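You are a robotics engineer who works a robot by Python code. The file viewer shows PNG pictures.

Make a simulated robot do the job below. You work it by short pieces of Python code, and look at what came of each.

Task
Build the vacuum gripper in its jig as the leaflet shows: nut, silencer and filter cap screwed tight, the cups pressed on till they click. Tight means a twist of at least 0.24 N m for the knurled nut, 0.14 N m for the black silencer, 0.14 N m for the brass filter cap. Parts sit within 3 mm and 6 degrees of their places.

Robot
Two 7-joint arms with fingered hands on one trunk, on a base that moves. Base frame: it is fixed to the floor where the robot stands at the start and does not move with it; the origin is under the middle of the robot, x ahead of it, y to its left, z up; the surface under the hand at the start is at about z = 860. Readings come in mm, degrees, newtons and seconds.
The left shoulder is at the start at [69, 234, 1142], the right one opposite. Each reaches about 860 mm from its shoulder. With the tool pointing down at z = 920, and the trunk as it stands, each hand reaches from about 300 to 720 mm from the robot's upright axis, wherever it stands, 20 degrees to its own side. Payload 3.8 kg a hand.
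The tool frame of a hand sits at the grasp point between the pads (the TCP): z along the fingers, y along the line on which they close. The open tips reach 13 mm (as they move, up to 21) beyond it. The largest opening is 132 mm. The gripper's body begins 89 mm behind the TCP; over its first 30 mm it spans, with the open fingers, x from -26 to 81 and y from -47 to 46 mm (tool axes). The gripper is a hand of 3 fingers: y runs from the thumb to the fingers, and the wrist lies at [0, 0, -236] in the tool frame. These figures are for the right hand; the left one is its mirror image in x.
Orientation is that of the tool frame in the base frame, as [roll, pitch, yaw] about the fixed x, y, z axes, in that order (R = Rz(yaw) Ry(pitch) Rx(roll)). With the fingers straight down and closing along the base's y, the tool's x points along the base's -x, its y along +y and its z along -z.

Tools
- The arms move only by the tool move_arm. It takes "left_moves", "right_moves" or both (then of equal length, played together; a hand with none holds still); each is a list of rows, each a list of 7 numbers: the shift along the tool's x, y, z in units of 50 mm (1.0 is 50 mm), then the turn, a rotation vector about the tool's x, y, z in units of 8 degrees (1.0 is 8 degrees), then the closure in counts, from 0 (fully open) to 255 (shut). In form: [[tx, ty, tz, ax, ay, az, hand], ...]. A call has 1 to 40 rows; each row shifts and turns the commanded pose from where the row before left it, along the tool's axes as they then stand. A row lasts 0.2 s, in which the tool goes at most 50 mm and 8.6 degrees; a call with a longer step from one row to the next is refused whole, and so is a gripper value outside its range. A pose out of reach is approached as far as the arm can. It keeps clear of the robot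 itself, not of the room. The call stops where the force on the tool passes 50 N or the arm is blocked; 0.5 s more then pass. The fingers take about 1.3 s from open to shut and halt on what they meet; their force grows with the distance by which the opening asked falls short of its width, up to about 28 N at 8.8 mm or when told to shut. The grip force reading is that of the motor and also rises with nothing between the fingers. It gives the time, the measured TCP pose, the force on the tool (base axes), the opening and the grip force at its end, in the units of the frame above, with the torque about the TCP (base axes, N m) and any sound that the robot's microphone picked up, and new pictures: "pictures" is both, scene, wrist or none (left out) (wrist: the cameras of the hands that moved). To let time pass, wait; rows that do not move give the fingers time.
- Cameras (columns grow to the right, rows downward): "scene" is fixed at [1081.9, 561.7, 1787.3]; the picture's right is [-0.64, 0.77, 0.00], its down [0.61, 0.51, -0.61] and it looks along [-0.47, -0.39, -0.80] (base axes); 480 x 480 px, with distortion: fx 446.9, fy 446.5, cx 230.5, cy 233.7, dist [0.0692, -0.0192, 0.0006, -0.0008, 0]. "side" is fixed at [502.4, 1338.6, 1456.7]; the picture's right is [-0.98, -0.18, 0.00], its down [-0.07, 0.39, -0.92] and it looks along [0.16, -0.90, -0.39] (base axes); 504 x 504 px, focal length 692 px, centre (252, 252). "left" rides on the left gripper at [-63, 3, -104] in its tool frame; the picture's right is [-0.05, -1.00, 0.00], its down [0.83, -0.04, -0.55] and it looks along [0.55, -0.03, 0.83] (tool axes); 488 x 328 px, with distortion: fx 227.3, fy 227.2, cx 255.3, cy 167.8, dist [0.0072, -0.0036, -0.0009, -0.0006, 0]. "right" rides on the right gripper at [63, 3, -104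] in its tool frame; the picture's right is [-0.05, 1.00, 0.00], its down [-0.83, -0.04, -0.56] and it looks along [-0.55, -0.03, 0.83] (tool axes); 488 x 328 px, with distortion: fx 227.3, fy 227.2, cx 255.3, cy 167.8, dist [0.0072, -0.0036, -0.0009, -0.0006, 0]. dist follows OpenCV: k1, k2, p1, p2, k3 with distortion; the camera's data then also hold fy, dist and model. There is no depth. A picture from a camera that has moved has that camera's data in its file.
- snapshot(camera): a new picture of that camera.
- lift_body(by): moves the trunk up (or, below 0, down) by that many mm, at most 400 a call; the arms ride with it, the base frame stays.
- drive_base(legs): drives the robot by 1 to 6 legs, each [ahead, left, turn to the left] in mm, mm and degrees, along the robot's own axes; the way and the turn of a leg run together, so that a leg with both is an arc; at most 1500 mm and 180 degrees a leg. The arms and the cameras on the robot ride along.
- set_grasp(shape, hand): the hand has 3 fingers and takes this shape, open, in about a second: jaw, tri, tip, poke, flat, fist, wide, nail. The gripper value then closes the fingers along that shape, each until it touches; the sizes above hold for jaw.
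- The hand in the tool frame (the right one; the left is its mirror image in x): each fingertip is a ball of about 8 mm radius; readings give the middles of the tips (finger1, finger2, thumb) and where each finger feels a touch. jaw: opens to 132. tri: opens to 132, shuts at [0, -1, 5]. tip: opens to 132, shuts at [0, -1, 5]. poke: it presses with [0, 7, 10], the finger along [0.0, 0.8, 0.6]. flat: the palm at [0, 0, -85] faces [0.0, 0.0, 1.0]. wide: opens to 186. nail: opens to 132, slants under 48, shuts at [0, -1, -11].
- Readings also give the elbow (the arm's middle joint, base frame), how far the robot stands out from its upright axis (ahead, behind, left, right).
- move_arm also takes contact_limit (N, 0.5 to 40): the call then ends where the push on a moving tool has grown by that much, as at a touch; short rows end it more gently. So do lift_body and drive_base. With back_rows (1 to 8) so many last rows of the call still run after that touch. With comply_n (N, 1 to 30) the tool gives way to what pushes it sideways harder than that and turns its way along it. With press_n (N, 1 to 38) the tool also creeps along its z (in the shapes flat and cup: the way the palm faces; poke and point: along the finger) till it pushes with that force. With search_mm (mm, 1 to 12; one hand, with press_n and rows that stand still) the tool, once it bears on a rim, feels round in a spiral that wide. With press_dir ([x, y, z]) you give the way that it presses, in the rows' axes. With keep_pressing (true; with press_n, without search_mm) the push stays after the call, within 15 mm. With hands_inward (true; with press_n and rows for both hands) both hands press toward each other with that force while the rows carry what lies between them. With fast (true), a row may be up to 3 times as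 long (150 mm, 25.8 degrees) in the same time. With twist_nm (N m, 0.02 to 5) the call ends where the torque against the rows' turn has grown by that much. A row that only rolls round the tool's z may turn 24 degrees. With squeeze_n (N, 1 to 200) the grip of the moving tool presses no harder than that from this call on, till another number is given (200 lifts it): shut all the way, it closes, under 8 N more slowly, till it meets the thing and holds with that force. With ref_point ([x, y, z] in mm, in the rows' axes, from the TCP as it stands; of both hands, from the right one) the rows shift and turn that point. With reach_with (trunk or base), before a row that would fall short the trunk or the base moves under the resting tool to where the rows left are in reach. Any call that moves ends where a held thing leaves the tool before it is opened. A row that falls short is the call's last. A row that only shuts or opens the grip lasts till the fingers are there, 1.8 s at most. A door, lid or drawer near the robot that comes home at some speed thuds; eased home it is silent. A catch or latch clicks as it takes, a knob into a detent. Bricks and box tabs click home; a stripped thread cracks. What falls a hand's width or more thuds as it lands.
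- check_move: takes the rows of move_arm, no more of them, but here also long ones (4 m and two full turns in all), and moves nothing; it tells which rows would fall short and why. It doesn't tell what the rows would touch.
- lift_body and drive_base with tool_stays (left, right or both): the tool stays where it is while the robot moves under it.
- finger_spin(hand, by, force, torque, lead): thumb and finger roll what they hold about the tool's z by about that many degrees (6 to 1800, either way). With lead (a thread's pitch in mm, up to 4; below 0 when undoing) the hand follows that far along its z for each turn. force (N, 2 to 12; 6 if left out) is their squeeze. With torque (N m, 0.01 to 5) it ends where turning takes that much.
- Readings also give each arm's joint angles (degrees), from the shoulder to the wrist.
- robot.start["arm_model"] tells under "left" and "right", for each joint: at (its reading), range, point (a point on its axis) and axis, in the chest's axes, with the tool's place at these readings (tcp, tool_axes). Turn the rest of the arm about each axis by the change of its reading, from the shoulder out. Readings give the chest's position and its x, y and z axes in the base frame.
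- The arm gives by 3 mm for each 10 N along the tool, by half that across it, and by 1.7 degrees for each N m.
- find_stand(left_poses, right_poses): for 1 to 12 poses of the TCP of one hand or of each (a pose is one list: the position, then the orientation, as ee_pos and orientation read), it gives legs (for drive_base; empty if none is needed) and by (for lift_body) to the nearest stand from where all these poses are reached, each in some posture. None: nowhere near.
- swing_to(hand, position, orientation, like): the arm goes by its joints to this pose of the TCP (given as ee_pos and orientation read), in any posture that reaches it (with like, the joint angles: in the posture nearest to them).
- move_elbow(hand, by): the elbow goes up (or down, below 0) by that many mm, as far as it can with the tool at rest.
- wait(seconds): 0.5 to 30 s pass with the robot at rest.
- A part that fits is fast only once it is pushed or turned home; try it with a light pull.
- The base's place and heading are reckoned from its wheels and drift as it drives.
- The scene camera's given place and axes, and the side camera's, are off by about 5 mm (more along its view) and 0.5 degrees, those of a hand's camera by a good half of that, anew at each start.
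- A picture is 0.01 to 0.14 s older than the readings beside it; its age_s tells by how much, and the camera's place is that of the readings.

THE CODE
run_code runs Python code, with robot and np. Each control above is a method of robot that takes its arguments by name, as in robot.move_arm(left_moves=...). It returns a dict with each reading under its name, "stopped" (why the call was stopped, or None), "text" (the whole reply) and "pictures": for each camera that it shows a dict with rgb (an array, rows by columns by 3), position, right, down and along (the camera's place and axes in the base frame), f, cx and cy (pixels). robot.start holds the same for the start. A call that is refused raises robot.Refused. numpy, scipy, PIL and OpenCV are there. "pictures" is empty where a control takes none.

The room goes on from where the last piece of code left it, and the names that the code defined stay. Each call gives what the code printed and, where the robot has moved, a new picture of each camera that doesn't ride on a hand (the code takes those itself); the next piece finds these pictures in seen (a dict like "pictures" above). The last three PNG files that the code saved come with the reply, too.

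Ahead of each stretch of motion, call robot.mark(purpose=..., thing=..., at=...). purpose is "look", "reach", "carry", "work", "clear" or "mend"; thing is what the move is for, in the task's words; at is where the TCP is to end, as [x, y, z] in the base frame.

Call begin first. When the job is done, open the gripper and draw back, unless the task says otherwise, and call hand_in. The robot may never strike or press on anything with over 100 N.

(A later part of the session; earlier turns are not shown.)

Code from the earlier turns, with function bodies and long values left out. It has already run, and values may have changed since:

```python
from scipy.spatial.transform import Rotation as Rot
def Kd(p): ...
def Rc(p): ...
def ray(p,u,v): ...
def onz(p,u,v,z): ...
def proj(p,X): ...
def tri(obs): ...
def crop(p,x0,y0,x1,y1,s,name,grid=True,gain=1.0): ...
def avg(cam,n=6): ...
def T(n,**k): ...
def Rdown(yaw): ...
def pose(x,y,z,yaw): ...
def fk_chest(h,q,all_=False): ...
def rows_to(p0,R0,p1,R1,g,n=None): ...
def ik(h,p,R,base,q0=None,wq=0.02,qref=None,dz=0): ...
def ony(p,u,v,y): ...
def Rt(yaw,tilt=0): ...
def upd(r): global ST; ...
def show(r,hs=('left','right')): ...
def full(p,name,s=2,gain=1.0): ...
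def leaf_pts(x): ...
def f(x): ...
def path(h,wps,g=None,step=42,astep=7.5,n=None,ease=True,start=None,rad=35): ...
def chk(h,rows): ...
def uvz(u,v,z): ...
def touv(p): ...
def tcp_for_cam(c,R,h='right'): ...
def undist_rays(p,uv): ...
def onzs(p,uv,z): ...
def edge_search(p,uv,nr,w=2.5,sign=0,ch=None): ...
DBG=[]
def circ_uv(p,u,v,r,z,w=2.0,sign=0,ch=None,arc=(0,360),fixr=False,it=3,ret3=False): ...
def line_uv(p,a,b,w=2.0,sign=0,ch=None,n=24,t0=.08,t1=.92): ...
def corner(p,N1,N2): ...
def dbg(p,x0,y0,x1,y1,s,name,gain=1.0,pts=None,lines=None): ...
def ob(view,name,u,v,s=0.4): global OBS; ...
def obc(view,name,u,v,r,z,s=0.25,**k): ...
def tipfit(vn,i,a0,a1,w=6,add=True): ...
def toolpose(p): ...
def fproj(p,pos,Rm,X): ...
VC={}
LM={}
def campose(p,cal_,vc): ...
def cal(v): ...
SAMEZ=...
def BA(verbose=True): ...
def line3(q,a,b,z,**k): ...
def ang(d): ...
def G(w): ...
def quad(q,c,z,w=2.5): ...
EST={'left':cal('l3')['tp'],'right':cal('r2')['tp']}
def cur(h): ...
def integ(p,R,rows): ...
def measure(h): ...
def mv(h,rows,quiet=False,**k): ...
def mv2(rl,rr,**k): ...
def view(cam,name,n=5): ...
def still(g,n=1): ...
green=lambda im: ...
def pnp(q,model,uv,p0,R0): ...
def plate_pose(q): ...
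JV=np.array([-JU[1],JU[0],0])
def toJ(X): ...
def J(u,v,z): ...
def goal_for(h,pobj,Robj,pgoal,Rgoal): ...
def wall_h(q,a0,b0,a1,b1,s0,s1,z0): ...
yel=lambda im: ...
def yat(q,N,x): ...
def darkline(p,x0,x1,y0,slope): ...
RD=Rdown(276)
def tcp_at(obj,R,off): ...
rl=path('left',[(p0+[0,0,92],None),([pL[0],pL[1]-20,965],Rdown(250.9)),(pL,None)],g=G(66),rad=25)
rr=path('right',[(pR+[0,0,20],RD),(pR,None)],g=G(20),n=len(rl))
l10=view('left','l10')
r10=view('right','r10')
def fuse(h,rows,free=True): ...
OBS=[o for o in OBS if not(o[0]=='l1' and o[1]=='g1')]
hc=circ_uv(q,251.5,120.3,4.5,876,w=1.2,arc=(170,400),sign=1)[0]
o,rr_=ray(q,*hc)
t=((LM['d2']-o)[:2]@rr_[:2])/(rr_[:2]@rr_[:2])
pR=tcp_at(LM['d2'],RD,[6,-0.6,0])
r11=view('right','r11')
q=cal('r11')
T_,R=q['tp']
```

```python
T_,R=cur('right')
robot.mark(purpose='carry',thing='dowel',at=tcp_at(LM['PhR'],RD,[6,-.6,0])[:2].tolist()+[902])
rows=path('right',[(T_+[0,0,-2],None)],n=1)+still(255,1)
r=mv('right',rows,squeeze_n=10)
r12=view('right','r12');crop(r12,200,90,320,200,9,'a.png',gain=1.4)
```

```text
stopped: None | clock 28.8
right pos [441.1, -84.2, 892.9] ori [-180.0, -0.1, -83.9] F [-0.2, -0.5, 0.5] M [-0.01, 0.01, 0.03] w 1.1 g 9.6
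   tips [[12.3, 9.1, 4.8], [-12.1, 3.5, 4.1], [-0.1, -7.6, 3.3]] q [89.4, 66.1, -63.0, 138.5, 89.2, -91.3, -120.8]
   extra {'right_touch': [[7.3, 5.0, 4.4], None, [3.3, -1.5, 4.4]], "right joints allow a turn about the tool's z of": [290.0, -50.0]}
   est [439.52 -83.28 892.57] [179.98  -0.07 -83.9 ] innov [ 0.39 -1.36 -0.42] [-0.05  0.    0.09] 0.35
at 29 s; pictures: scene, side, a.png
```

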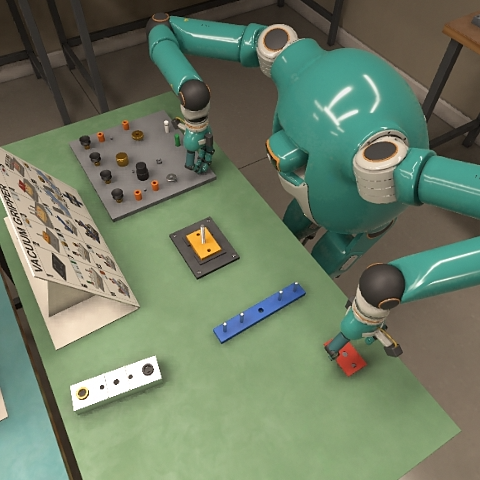

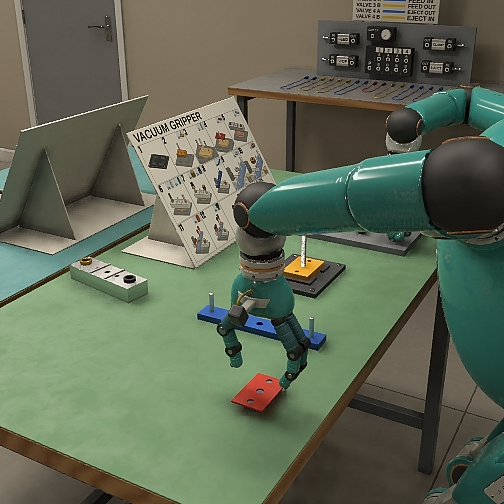

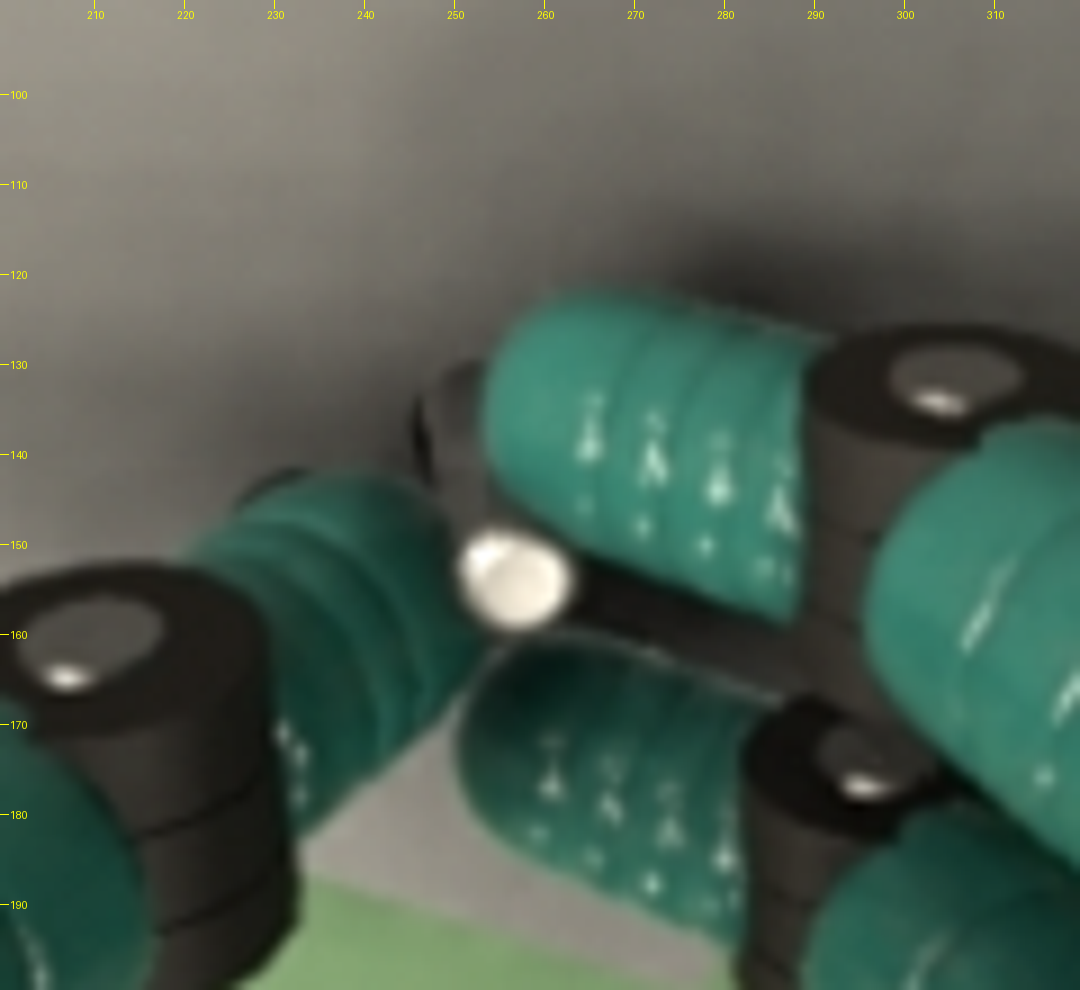

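```python
T_,R=cur('right')
pH=tcp_at(LM['PhR'],RD,[5.3,0,0]);pH[2]=922
rows=path('right',[(T_+[0,0,14],None)],n=2,ease=False)
rows+=path('right',[(T_+[0,0,40],None),(pH-12*JV+[0,0,14],RD),(pH,None)],step=36,rad=20,start=(T_+[0,0,14],R))
if chk('right',rows): mv('right',rows)
r13=view('right','r13');full(r13,'a.png',3,1.2);crop(r13,215,95,305,175,12,'b.png',gain=1.4)
```

```text
11 rows: every row is in reach
right fingertips at the last pose, as now bent (base frame): [[603.0, 58.0, 916.0], [605.0, 82.0, 917.0], [619.0, 71.0, 918.0]]
stopped: None | clock 31.5
right pos [611.0, 71.7, 923.2] ori [179.8, -0.2, -83.8] F [-0.1, -0.2, 0.6] M [0.0, -0.01, 0.01] w 1.0 g 10.0
   tips [[12.4, 8.1, 5.5], [-12.3, 1.2, 3.6], [0.7, -7.2, 2.9]] q [107.0, 27.2, -68.3, 96.8, 89.4, -95.4, -121.0]
   extra {'right_touch': [[6.8, 4.6, 4.4], None, [1.5, -0.6, 3.3]], "right joints allow a turn about the tool's z of": [290.0, -50.0]}
   est [610.21  71.9  922.27] [179.85  -0.15 -83.85] innov [-0.06  0.62  0.3 ] [-0.19  0.14  0.17] 0.9
at 31 s; pictures: scene, side, a.png, b.png
```

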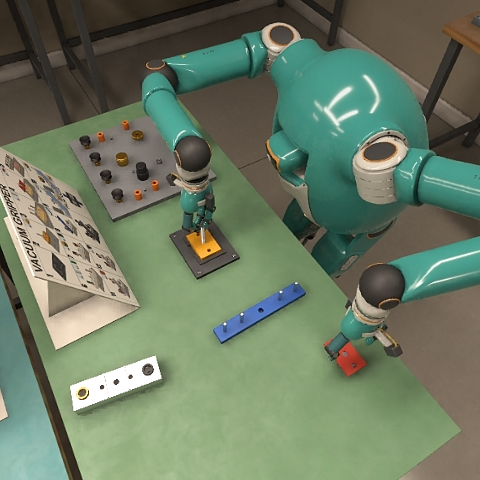

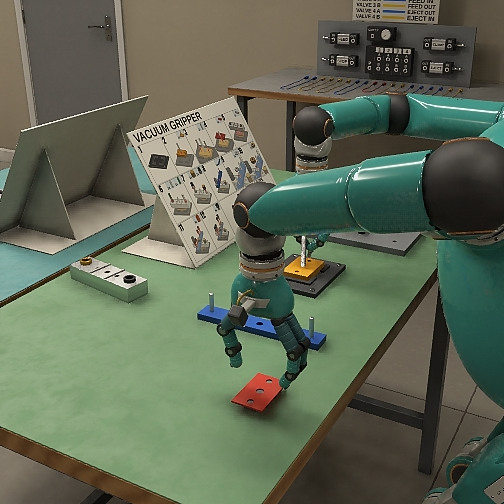

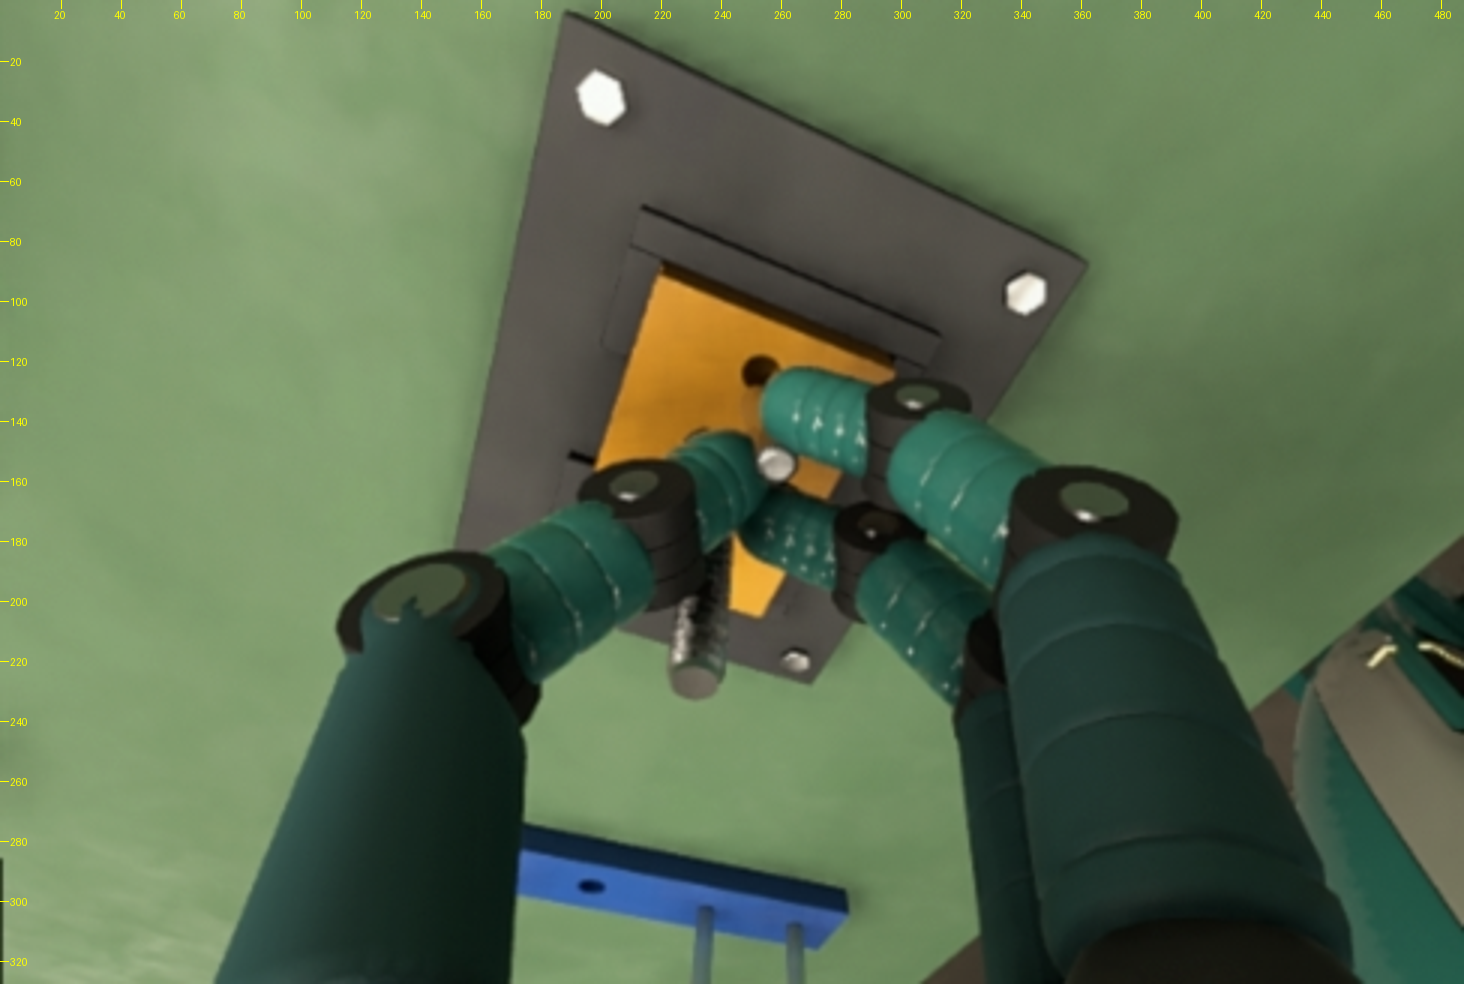

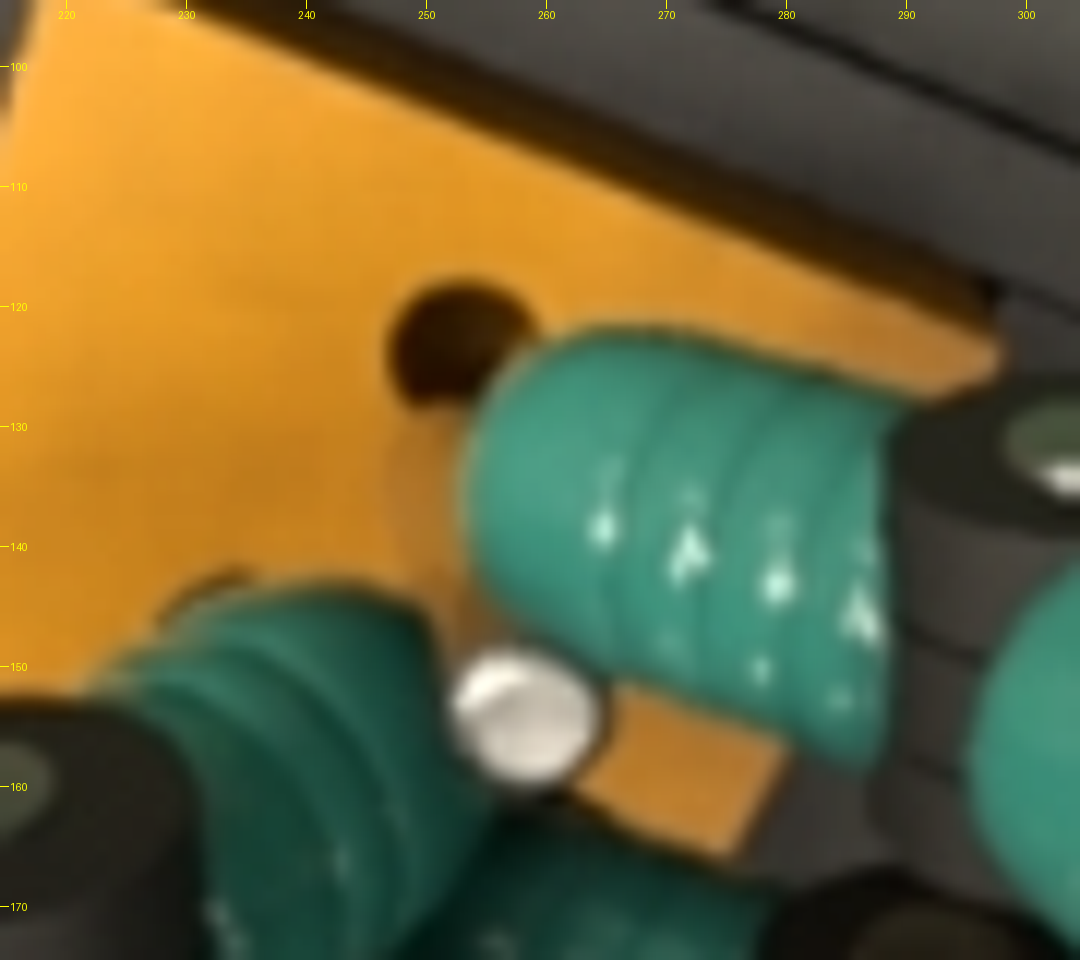

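```python
r13=view('right','r13',16);D13=view('side','D13',16);S13=view('scene','S13',10)
def enh(p,x0,y0,x1,y1,s,name,fn,lo,hi):
    a=fn(p['rgb'].astype(float));a=np.clip((a-lo)/(hi-lo),0,1)*255
    return crop(np.repeat(a[...,None],3,2).astype(np.uint8),x0,y0,x1,y1,s,name)
enh(r13,235,110,275,165,20,'a.png',lambda a:a[...,0],90,160)
crop(D13,290,225,330,270,22,'b.png',gain=1.3);crop(S13,185,205,220,250,22,'c.png',gain=1.3)
q=cal('D13');T_,R=cur('right');print(proj(q,[T_+R.apply([5.3,2.5,-3]),T_+R.apply([5.3,0,25]),LM['PhR']]))
```

```text
[[310.27 241.68]
 [308.63 254.58]
 [308.43 260.07]]
at 31 s; pictures: a.png, b.png, c.png
```

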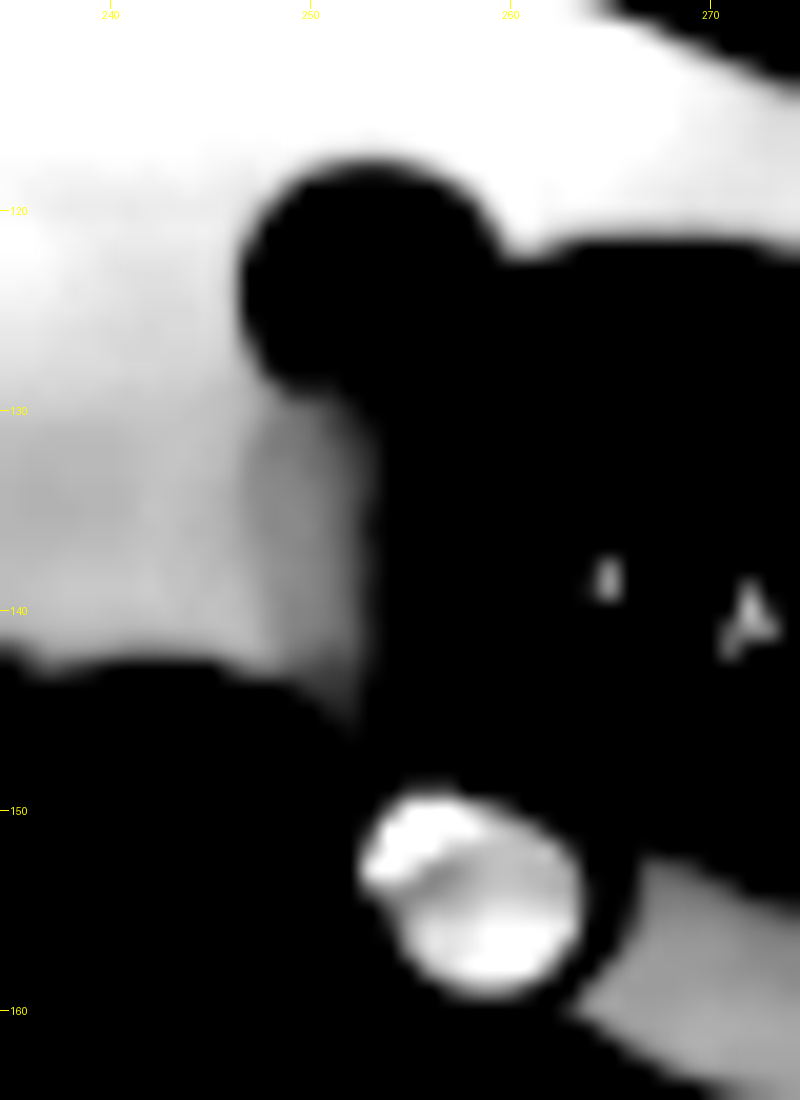

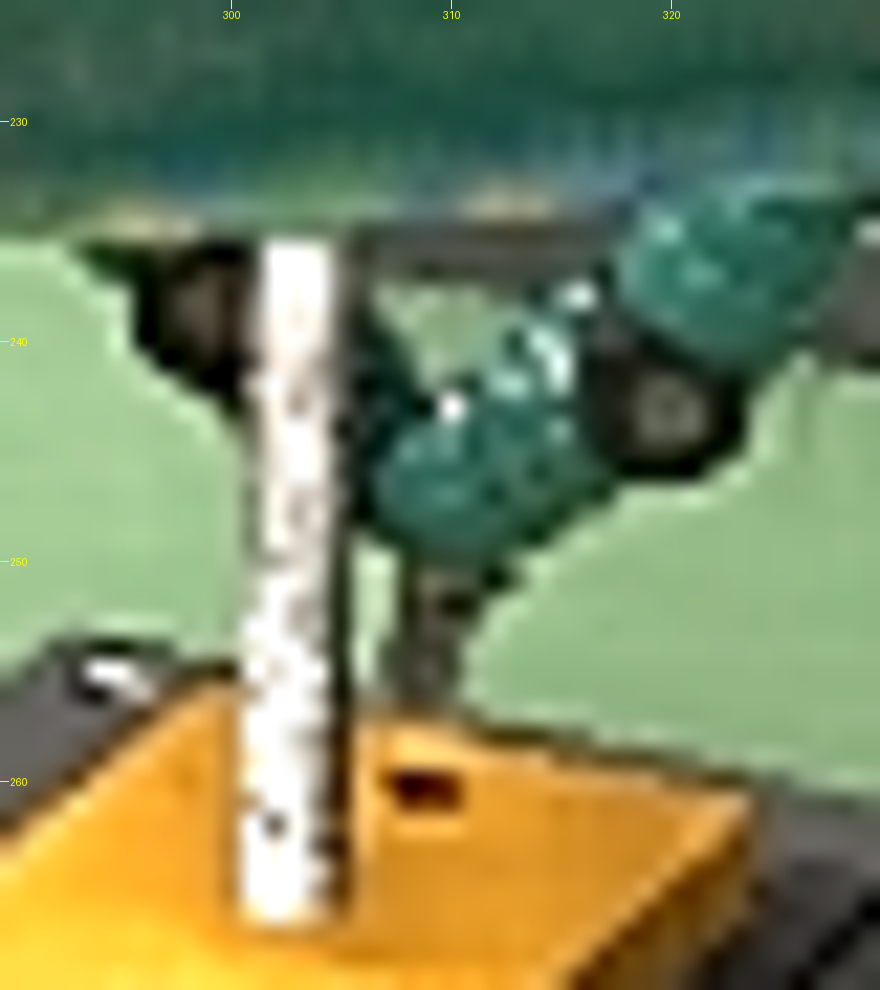

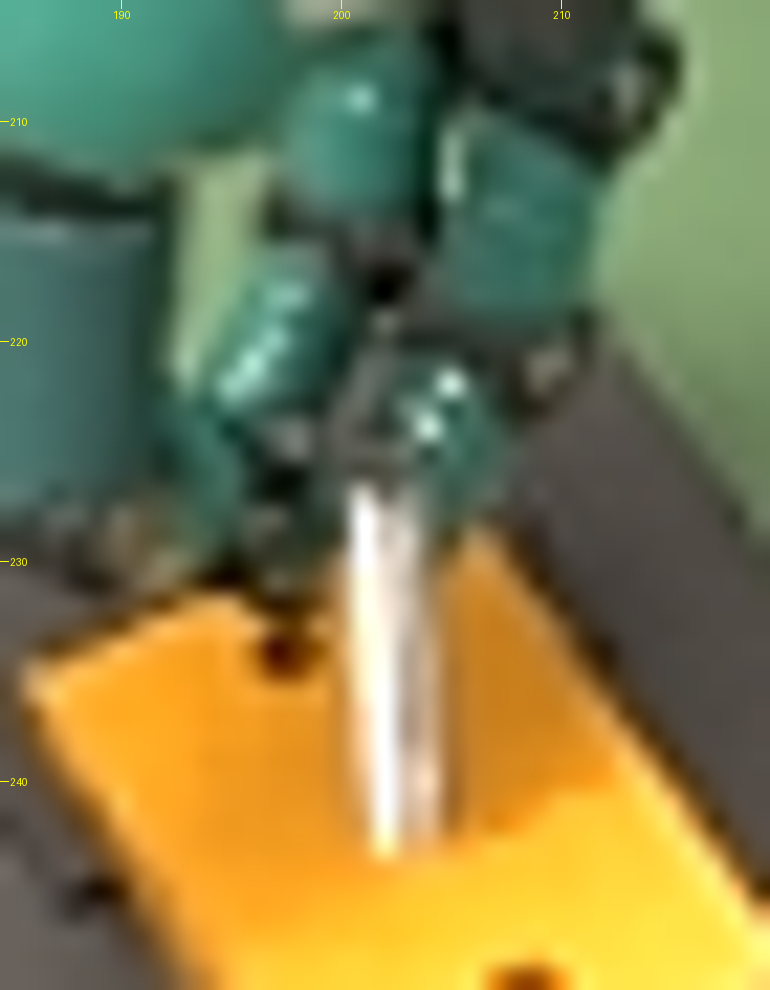

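```python
DBG.clear();q=cal('r13')
obc('r13','PhR',253,123.8,4.3,885,arc=(200,380),s=.3)
N1=line_uv(q,(218.5,91),(296,122.5),ch=yel,sign=1);N2=line_uv(q,(218,92),(198,155),ch=yel);ob('r13','PC',*corner(q,N1,N2),.3);
for n,uv in[('jD',(188,4.7)),('jA',(362.3,88.3)),('jB',(269.7,227.7)),('PA',(253,205.3))]: ob('r13',n,*uv,.45)
obc('r13','Pst',231.3,226.5,3.6,952,s=.4);obc('r13','bh',196.6,295,5.4,872,s=.3)
print([o for o in OBS if o[0]=='r13'])
BA(False);q=cal('r13');print(VC['r13'],LM['PhR'],LM['PhL'],LM['Pst'])
def in_tool(q,u,v,zt):
    T_,R=q['tp'];o,r_=ray(q,u,v);o=R.inv().apply(o-T_);r_=R.inv().apply(r_);return o+r_*(zt-o[2])/r_[2]
top=in_tool(q,258.9,155.3,-3);rim=in_tool(q,252.8,134.2,26.2);print(top,rim,np.degrees((rim-top)[:2]/29.2))
def ring(C,r,R=None,n=48):
    a=np.linspace(0,2*np.pi,n);X=np.c_[np.cos(a),np.sin(a),0*a]*r;return np.array(C)+(X if R is None else R.apply(X))
T_,R=q['tp'];ax=(rim-top)/np.linalg.norm(rim-top);Rax=Rot.align_vectors([ax],[[0,0,1]])[0]
dbg(q,235,110,275,165,20,'a.png',1.5,lines=[proj(q,ring(T_+R.apply(c),r_,R*Rax)) for c,r_ in[(top,2.6),(top+1.3*ax,4),(rim,4)]]+[proj(q,ring(LM['PhR'],4.3))])
```

```text
r13 PhR [253.36 124.25] d [0.36 0.45] r 4.31 e 0.01
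r13 Pst [231.04 227.46] d [-0.26  0.96] r 3.80 e 0.10
r13 bh [196.8  295.06] d [0.2  0.06] r 5.31 e 0.02
[('r13', 'PhR', 253.36346973378127, 124.2519522309725, 0.3), ('r13', 'PC', 218.75014943690456, 90.58882121457447, 0.3), ('r13', 'jD', 188.0, 4.7, 0.45), ('r13', 'jA', 362.3, 88.3, 0.45), ('r13', 'jB', 269.7, 227.7, 0.45), ('r13', 'PA', 253.0, 205.3, 0.45), ('r13', 'Pst', 231.03593337985905, 227.4583878975093, 0.4), ('r13', 'bh', 196.80275855346662, 295.0643521192277, 0.3)]
cost 123.8 dof 268
left [-2.27  1.34 -6.68  0.43 -0.19  0.06] +- [0.34 0.35 0.41 0.09 0.1  0.07]
right [ 1.61  1.21 -1.4  -0.01  0.04 -0.38] +- [0.31 0.3  0.42 0.07 0.07 0.06]
[ 0.03 -0.53 -0.15 -0.01  0.    0.02] [610.61  66.26 885.  ] [628.92 119.23 884.98] [619.68  92.76 951.72]
[ 4.35  3.33 -3.  ] [ 2.85 -0.23 26.2 ] [-2.95 -6.97]
at 31 s; pictures: a.png
```

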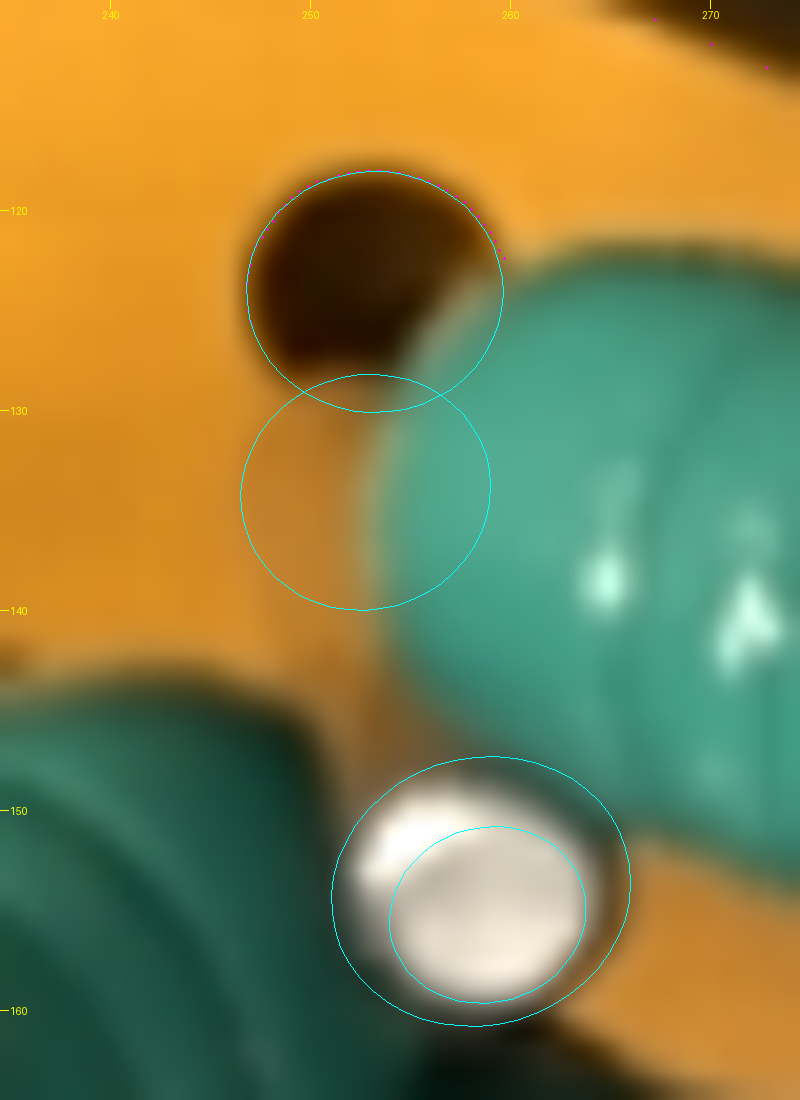

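```python
EST['right']=q['tp']
def upright(R,ax):
    a=R.apply(ax); v=np.cross(a,[0,0,-1]); s=np.linalg.norm(v); return Rot.from_rotvec(v/max(s,1e-9)*np.arcsin(s))*R
Rg=upright(R,ax);tip=rim+1.3*ax
Tg=LM['PhR']+[0,0,2.0]-Rg.apply(tip);print(Tg,Rg.as_euler('xyz',degrees=True))
mv('right',path('right',[(Tg,Rg)],n=3))
r14=view('right','r14',12);q=cal('r14');T_,R=q['tp'];DBG.clear()
dbg(q,235,110,275,165,20,'a.png',1.5,lines=[proj(q,ring(T_+R.apply(c),r_,R*Rax)) for c,r_ in[(top,2.6),(rim,4)]]+[proj(q,ring(LM['PhR'],4.3))]);crop(q,235,110,275,165,20,'b.png',gain=1.5)
print(T_+R.apply(tip)-LM['PhR'])
```

```text
[613.07  70.74 914.16] [173.07  -2.93 -83.65]
stopped: None | clock 32.4
right pos [613.7, 68.6, 913.7] ori [173.2, -2.7, -83.7] F [1.0, -0.2, 0.7] M [-0.04, 0.02, -0.04] w 0.2 g 10.1
   tips [[12.4, 8.1, 5.5], [-12.3, 1.2, 3.6], [0.7, -7.2, 2.9]] q [108.2, 22.8, -70.1, 87.8, 92.6, -99.7, -124.8]
   extra {'right_touch': [[7.0, 3.2, 4.3], None, [1.8, -3.2, 3.3]], "right joints allow a turn about the tool's z of": [300.0, -40.0]}
   est [613.53  70.17 913.6 ] [173.13  -2.81 -83.68] innov [ 0.84 -1.04 -1.02] [ 0.22 -0.1  -0.05] 0.55
[ 0.48 -0.51  1.43]
at 32 s; pictures: scene, side, a.png, b.png
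```

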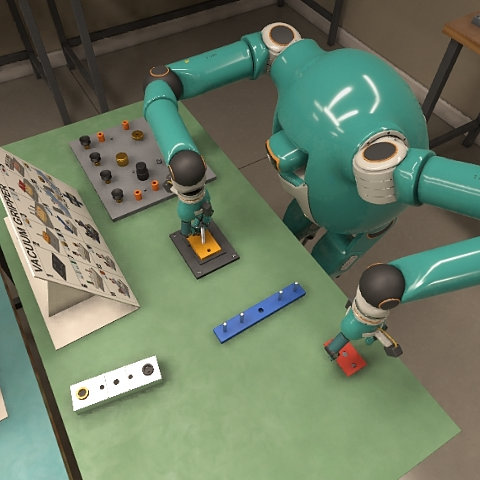

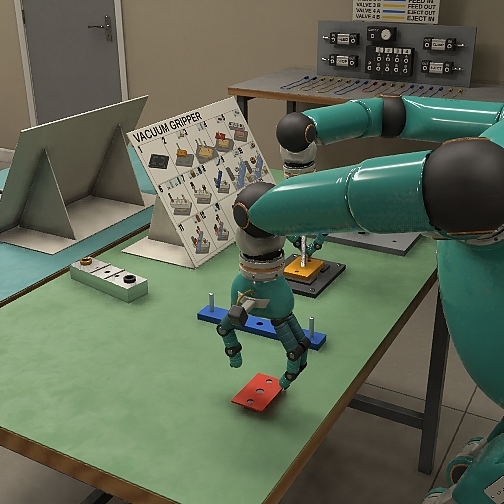

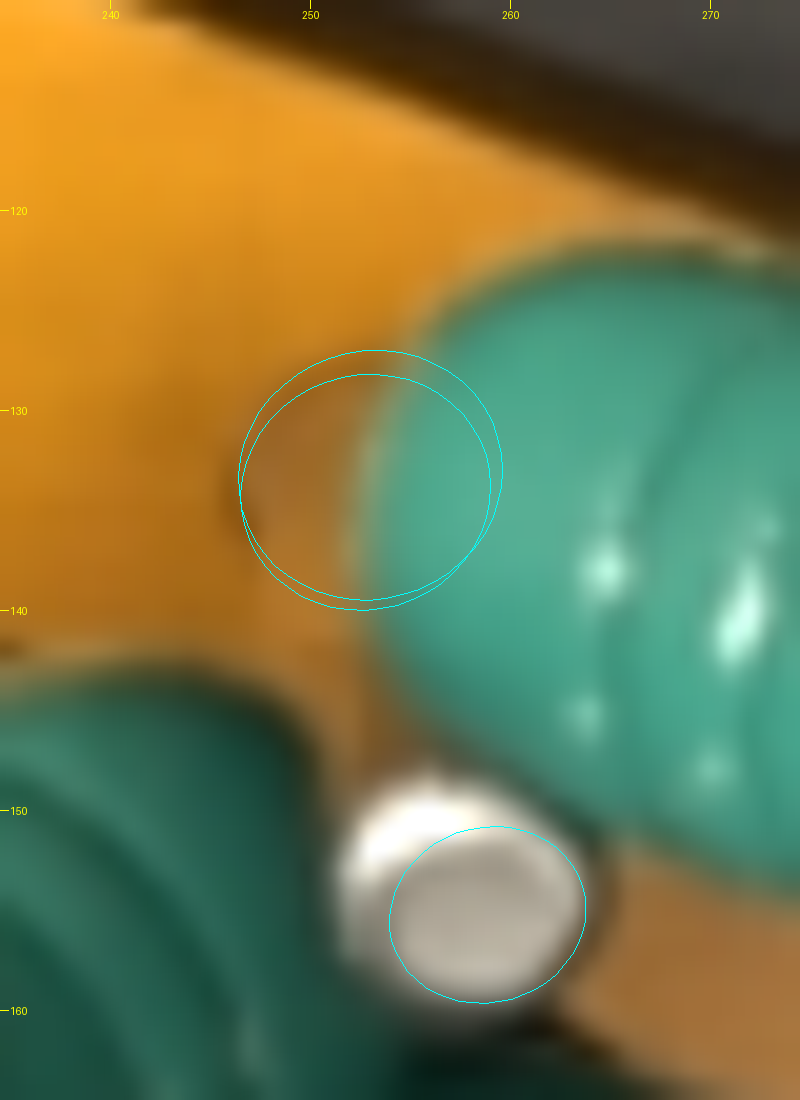

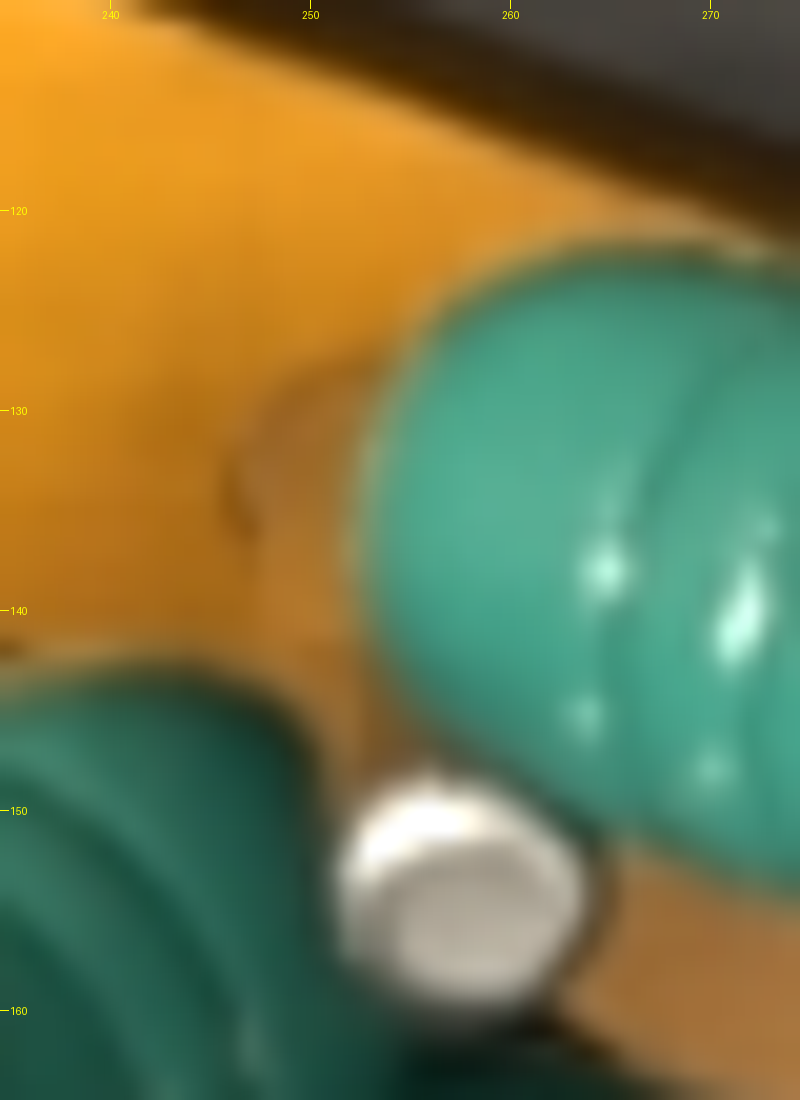

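```python
T_,R=cur('right');c=np.array([-0.15,0.5,0])
robot.mark(purpose='work',thing='dowel',at=(T_+c+[0,0,-12]).tolist())
rows=path('right',[(T_+c+[0,0,-0.5],None)],n=1)+path('right',[(T_+c+[0,0,-12.5],None)],n=5,ease=False,start=(T_+c+[0,0,-.5],R))
mv('right',rows,contact_limit=3)
r15=view('right','r15',8);q=cal('r15');T_,R=q['tp'];print(T_+R.apply(tip)-LM['PhR']);crop(q,215,100,305,180,12,'b.png',gain=1.5)
```

```text
stopped: None | clock 34.0
right pos [614.2, 70.2, 900.7] ori [173.1, -2.8, -83.7] F [-0.4, -0.2, 2.9] M [0.0, -0.03, 0.0] w 0.2 g 9.6
   tips [[12.4, 8.1, 5.5], [-12.3, 1.2, 3.6], [0.7, -7.2, 2.9]] q [107.3, 22.7, -71.7, 88.1, 91.9, -98.0, -124.7]
   extra {'right_touch': [[6.8, 5.2, 3.6], None, [1.4, -1.0, 4.3]], "right joints allow a turn about the tool's z of": [300.0, -40.0]}
   est [613.35  70.42 900.99] [173.16  -2.81 -83.7 ] innov [-0.06 -0.44 -0.2 ] [ 0.02 -0.04 -0.04] 0.55
[  0.31  -0.25 -11.18]
at 34 s; pictures: scene, side, b.png
```

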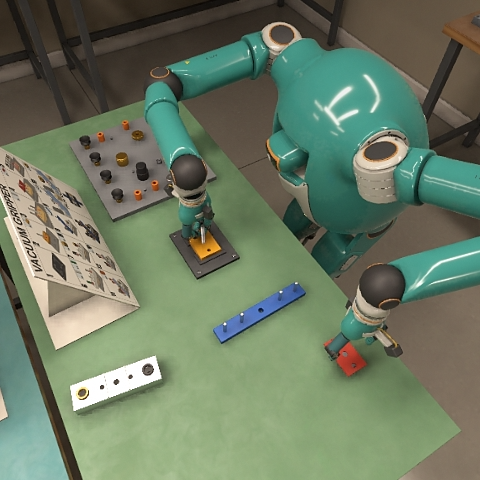

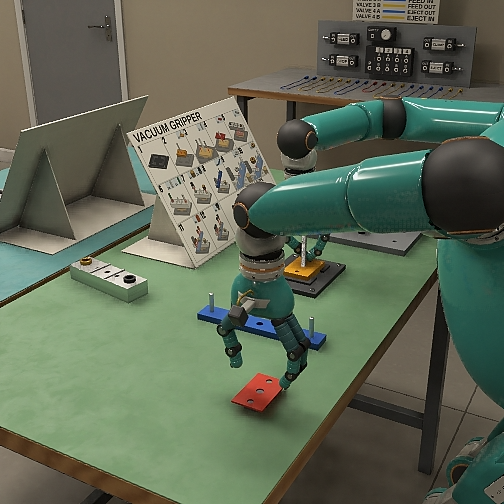

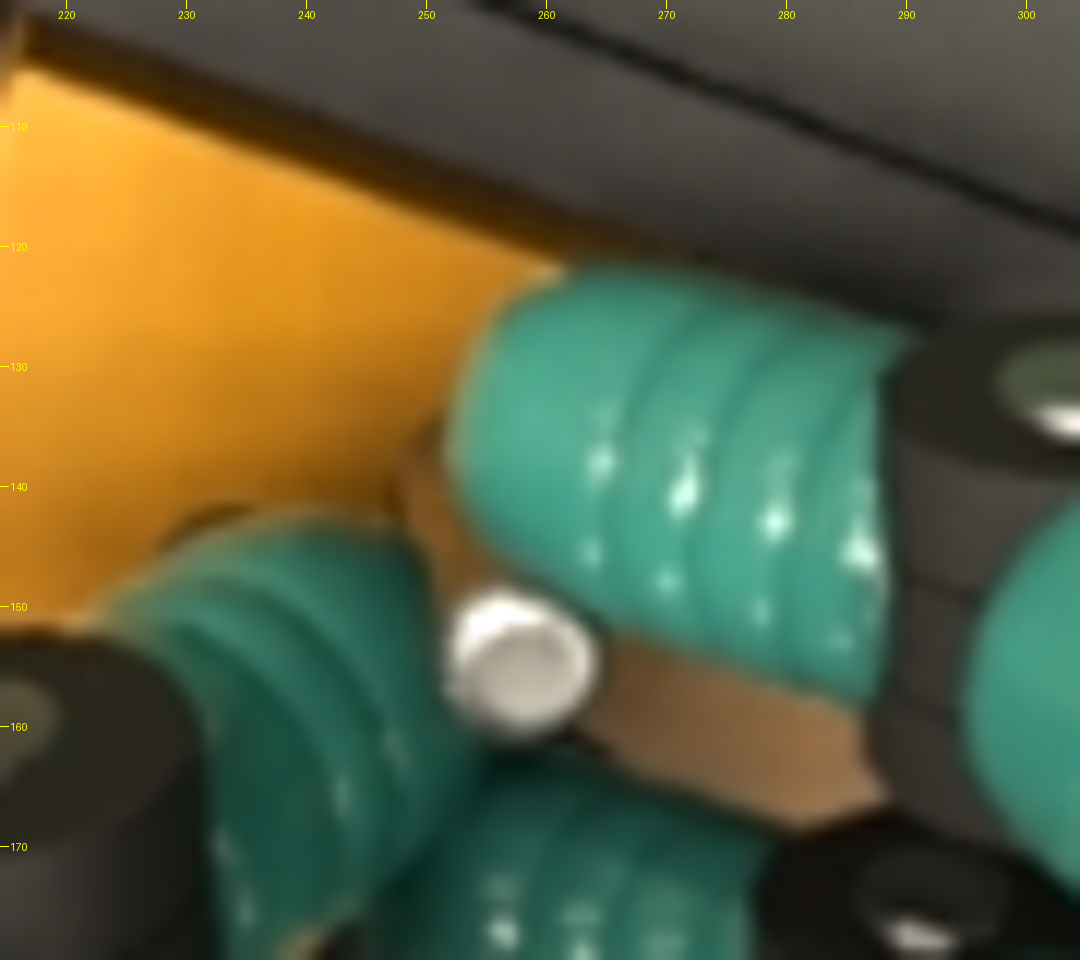

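```python
robot.mark(purpose='clear',thing='dowel',at=(T_+[0,0,28]).tolist())
mv('right',still(G(17),1),quiet=True)
r16=view('right','r16',6)
T_,R=cur('right');RD2=Rot.from_euler('xyz',[174.0,-2.5,-83.7],degrees=True)
pR=tcp_at(LM['d1'],RD2,[5.8,0.6,-2.8]);print(pR)
robot.mark(purpose='reach',thing='second dowel',at=pR.tolist())
rows=path('right',[(T_+[0,0,34],None),(pR+[0,0,42],RD2),(pR+[0,0,19],None)],step=38,rad=12)
if chk('right',rows): mv('right',rows)
r17=view('right','r17',6);crop(r16,215,100,305,180,9,'a.png',gain=1.5);q=cal('r17');dbg(q,200,90,320,200,9,'b.png',1.4,pts=proj(q,LM['d1']))
```

```text
[ 420.5  -139.2   892.36]
10 rows: every row is in reach
right fingertips at the last pose, as now bent (base frame): [[405.0, -153.0, 909.0], [403.0, -129.0, 907.0], [437.0, -137.0, 905.0]]
stopped: None | clock 37.7
right pos [421.0, -139.9, 914.2] ori [173.7, -2.3, -83.7] F [-0.2, -0.6, 0.0] M [0.01, -0.01, 0.0] w 18.2 g 0.2
   tips [[12.0, 17.0, 6.2], [-12.3, 16.1, 4.6], [-0.5, -19.1, 4.5]] q [94.4, 75.7, -66.7, 135.6, 97.4, -92.6, -131.1]
   extra {"right joints allow a turn about the tool's z of": [300.0, -40.0]}
   est [ 419.79 -139.46  912.99] [173.8   -2.31 -83.72] innov [-0.79 -0.3   1.81] [ 0.19  0.24 -0.03] 0.9
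at 38 s; pictures: scene, side, a.png, b.png
```

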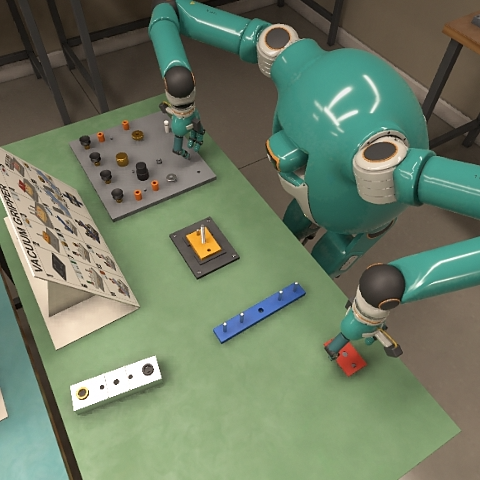

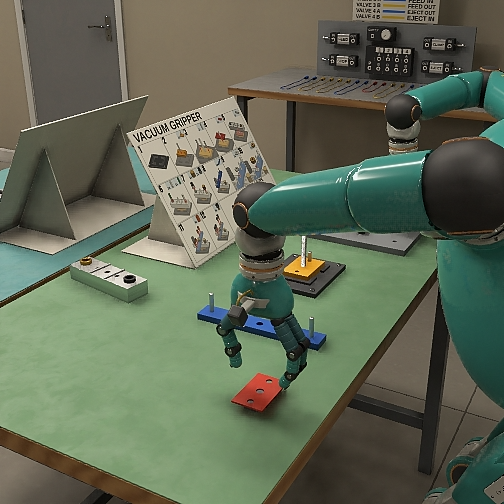

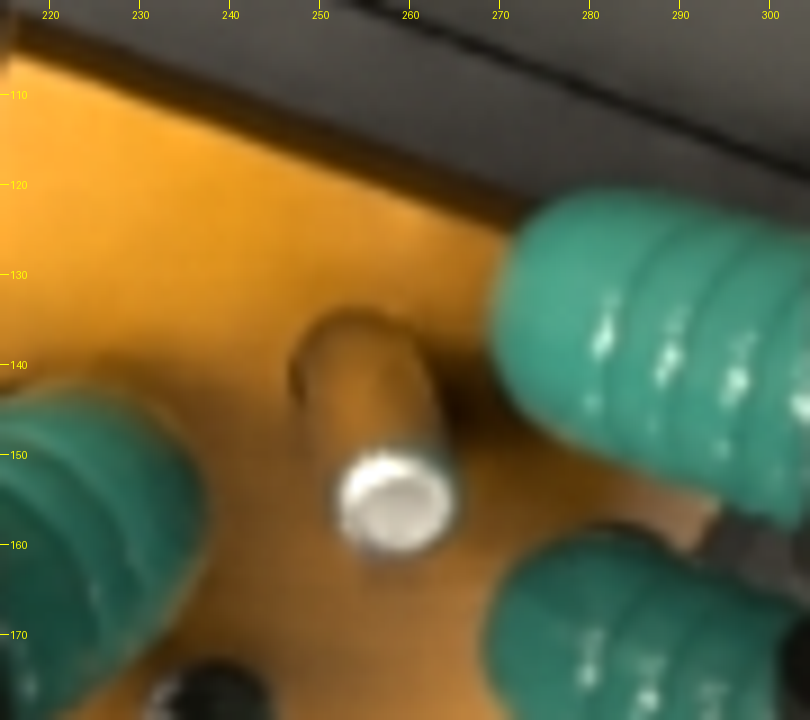

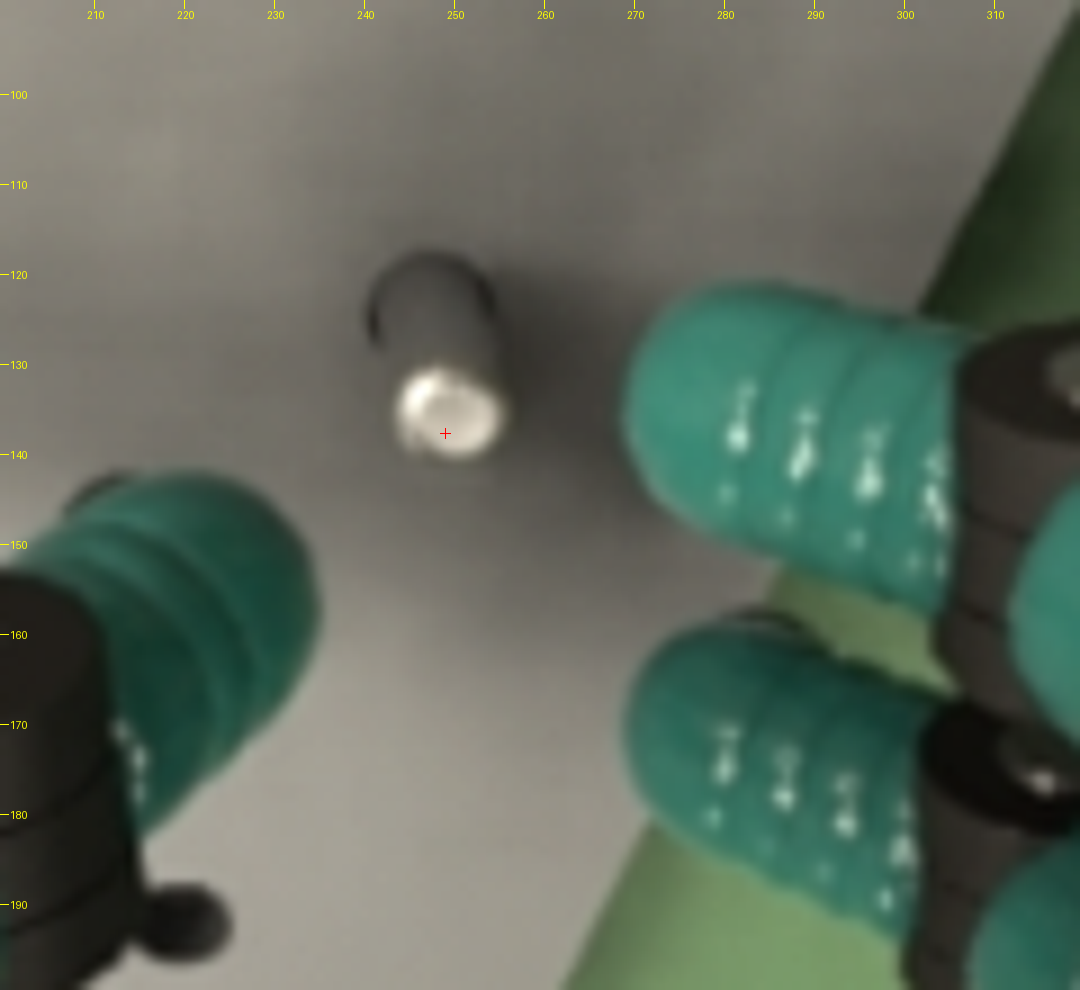

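```python
d1=onz(q,249.8,136.3,895.4);print(d1,LM['d1'])
pR=tcp_at(d1,RD2,[5.8,0.6,-2.8])
mv('right',path('right',[(pR,RD2)],step=12),quiet=True)
robot.mark(purpose='carry',thing='second dowel',at=[628,122,901])
r=mv('right',still(255,1),squeeze_n=10)
r18=view('right','r18');crop(r18,200,90,320,200,9,'a.png',gain=1.4)
```

```text
[ 420.35 -145.7   895.4 ] [ 420.82 -144.87  895.46]
stopped: None | clock 40.2
right pos [422.2, -139.5, 890.0] ori [173.9, -2.8, -83.8] F [-1.0, -0.2, 0.1] M [0.01, -0.01, 0.01] w 0.0 g 10.4
   tips [[12.0, 8.0, 5.5], [-11.7, 1.7, 2.5], [-0.5, -6.4, 3.2]] q [91.8, 74.5, -68.4, 135.7, 93.1, -91.3, -130.6]
   extra {'left_mean force': [-0.12, -0.16, -0.01], 'right_mean force': [-0.12, -0.24, 0.24], 'right_touch': [[6.8, 5.1, 4.8], None, [1.3, -2.0, 4.6]], "right joints allow a turn about the tool's z of": [300.0, -40.0]}
   est [ 421.21 -139.45  890.28] [173.95  -2.76 -83.76] innov [ 0.08 -0.11 -0.25] [-0.01  0.06 -0.06] 0.35
at 40 s; pictures: scene, side, a.png
```

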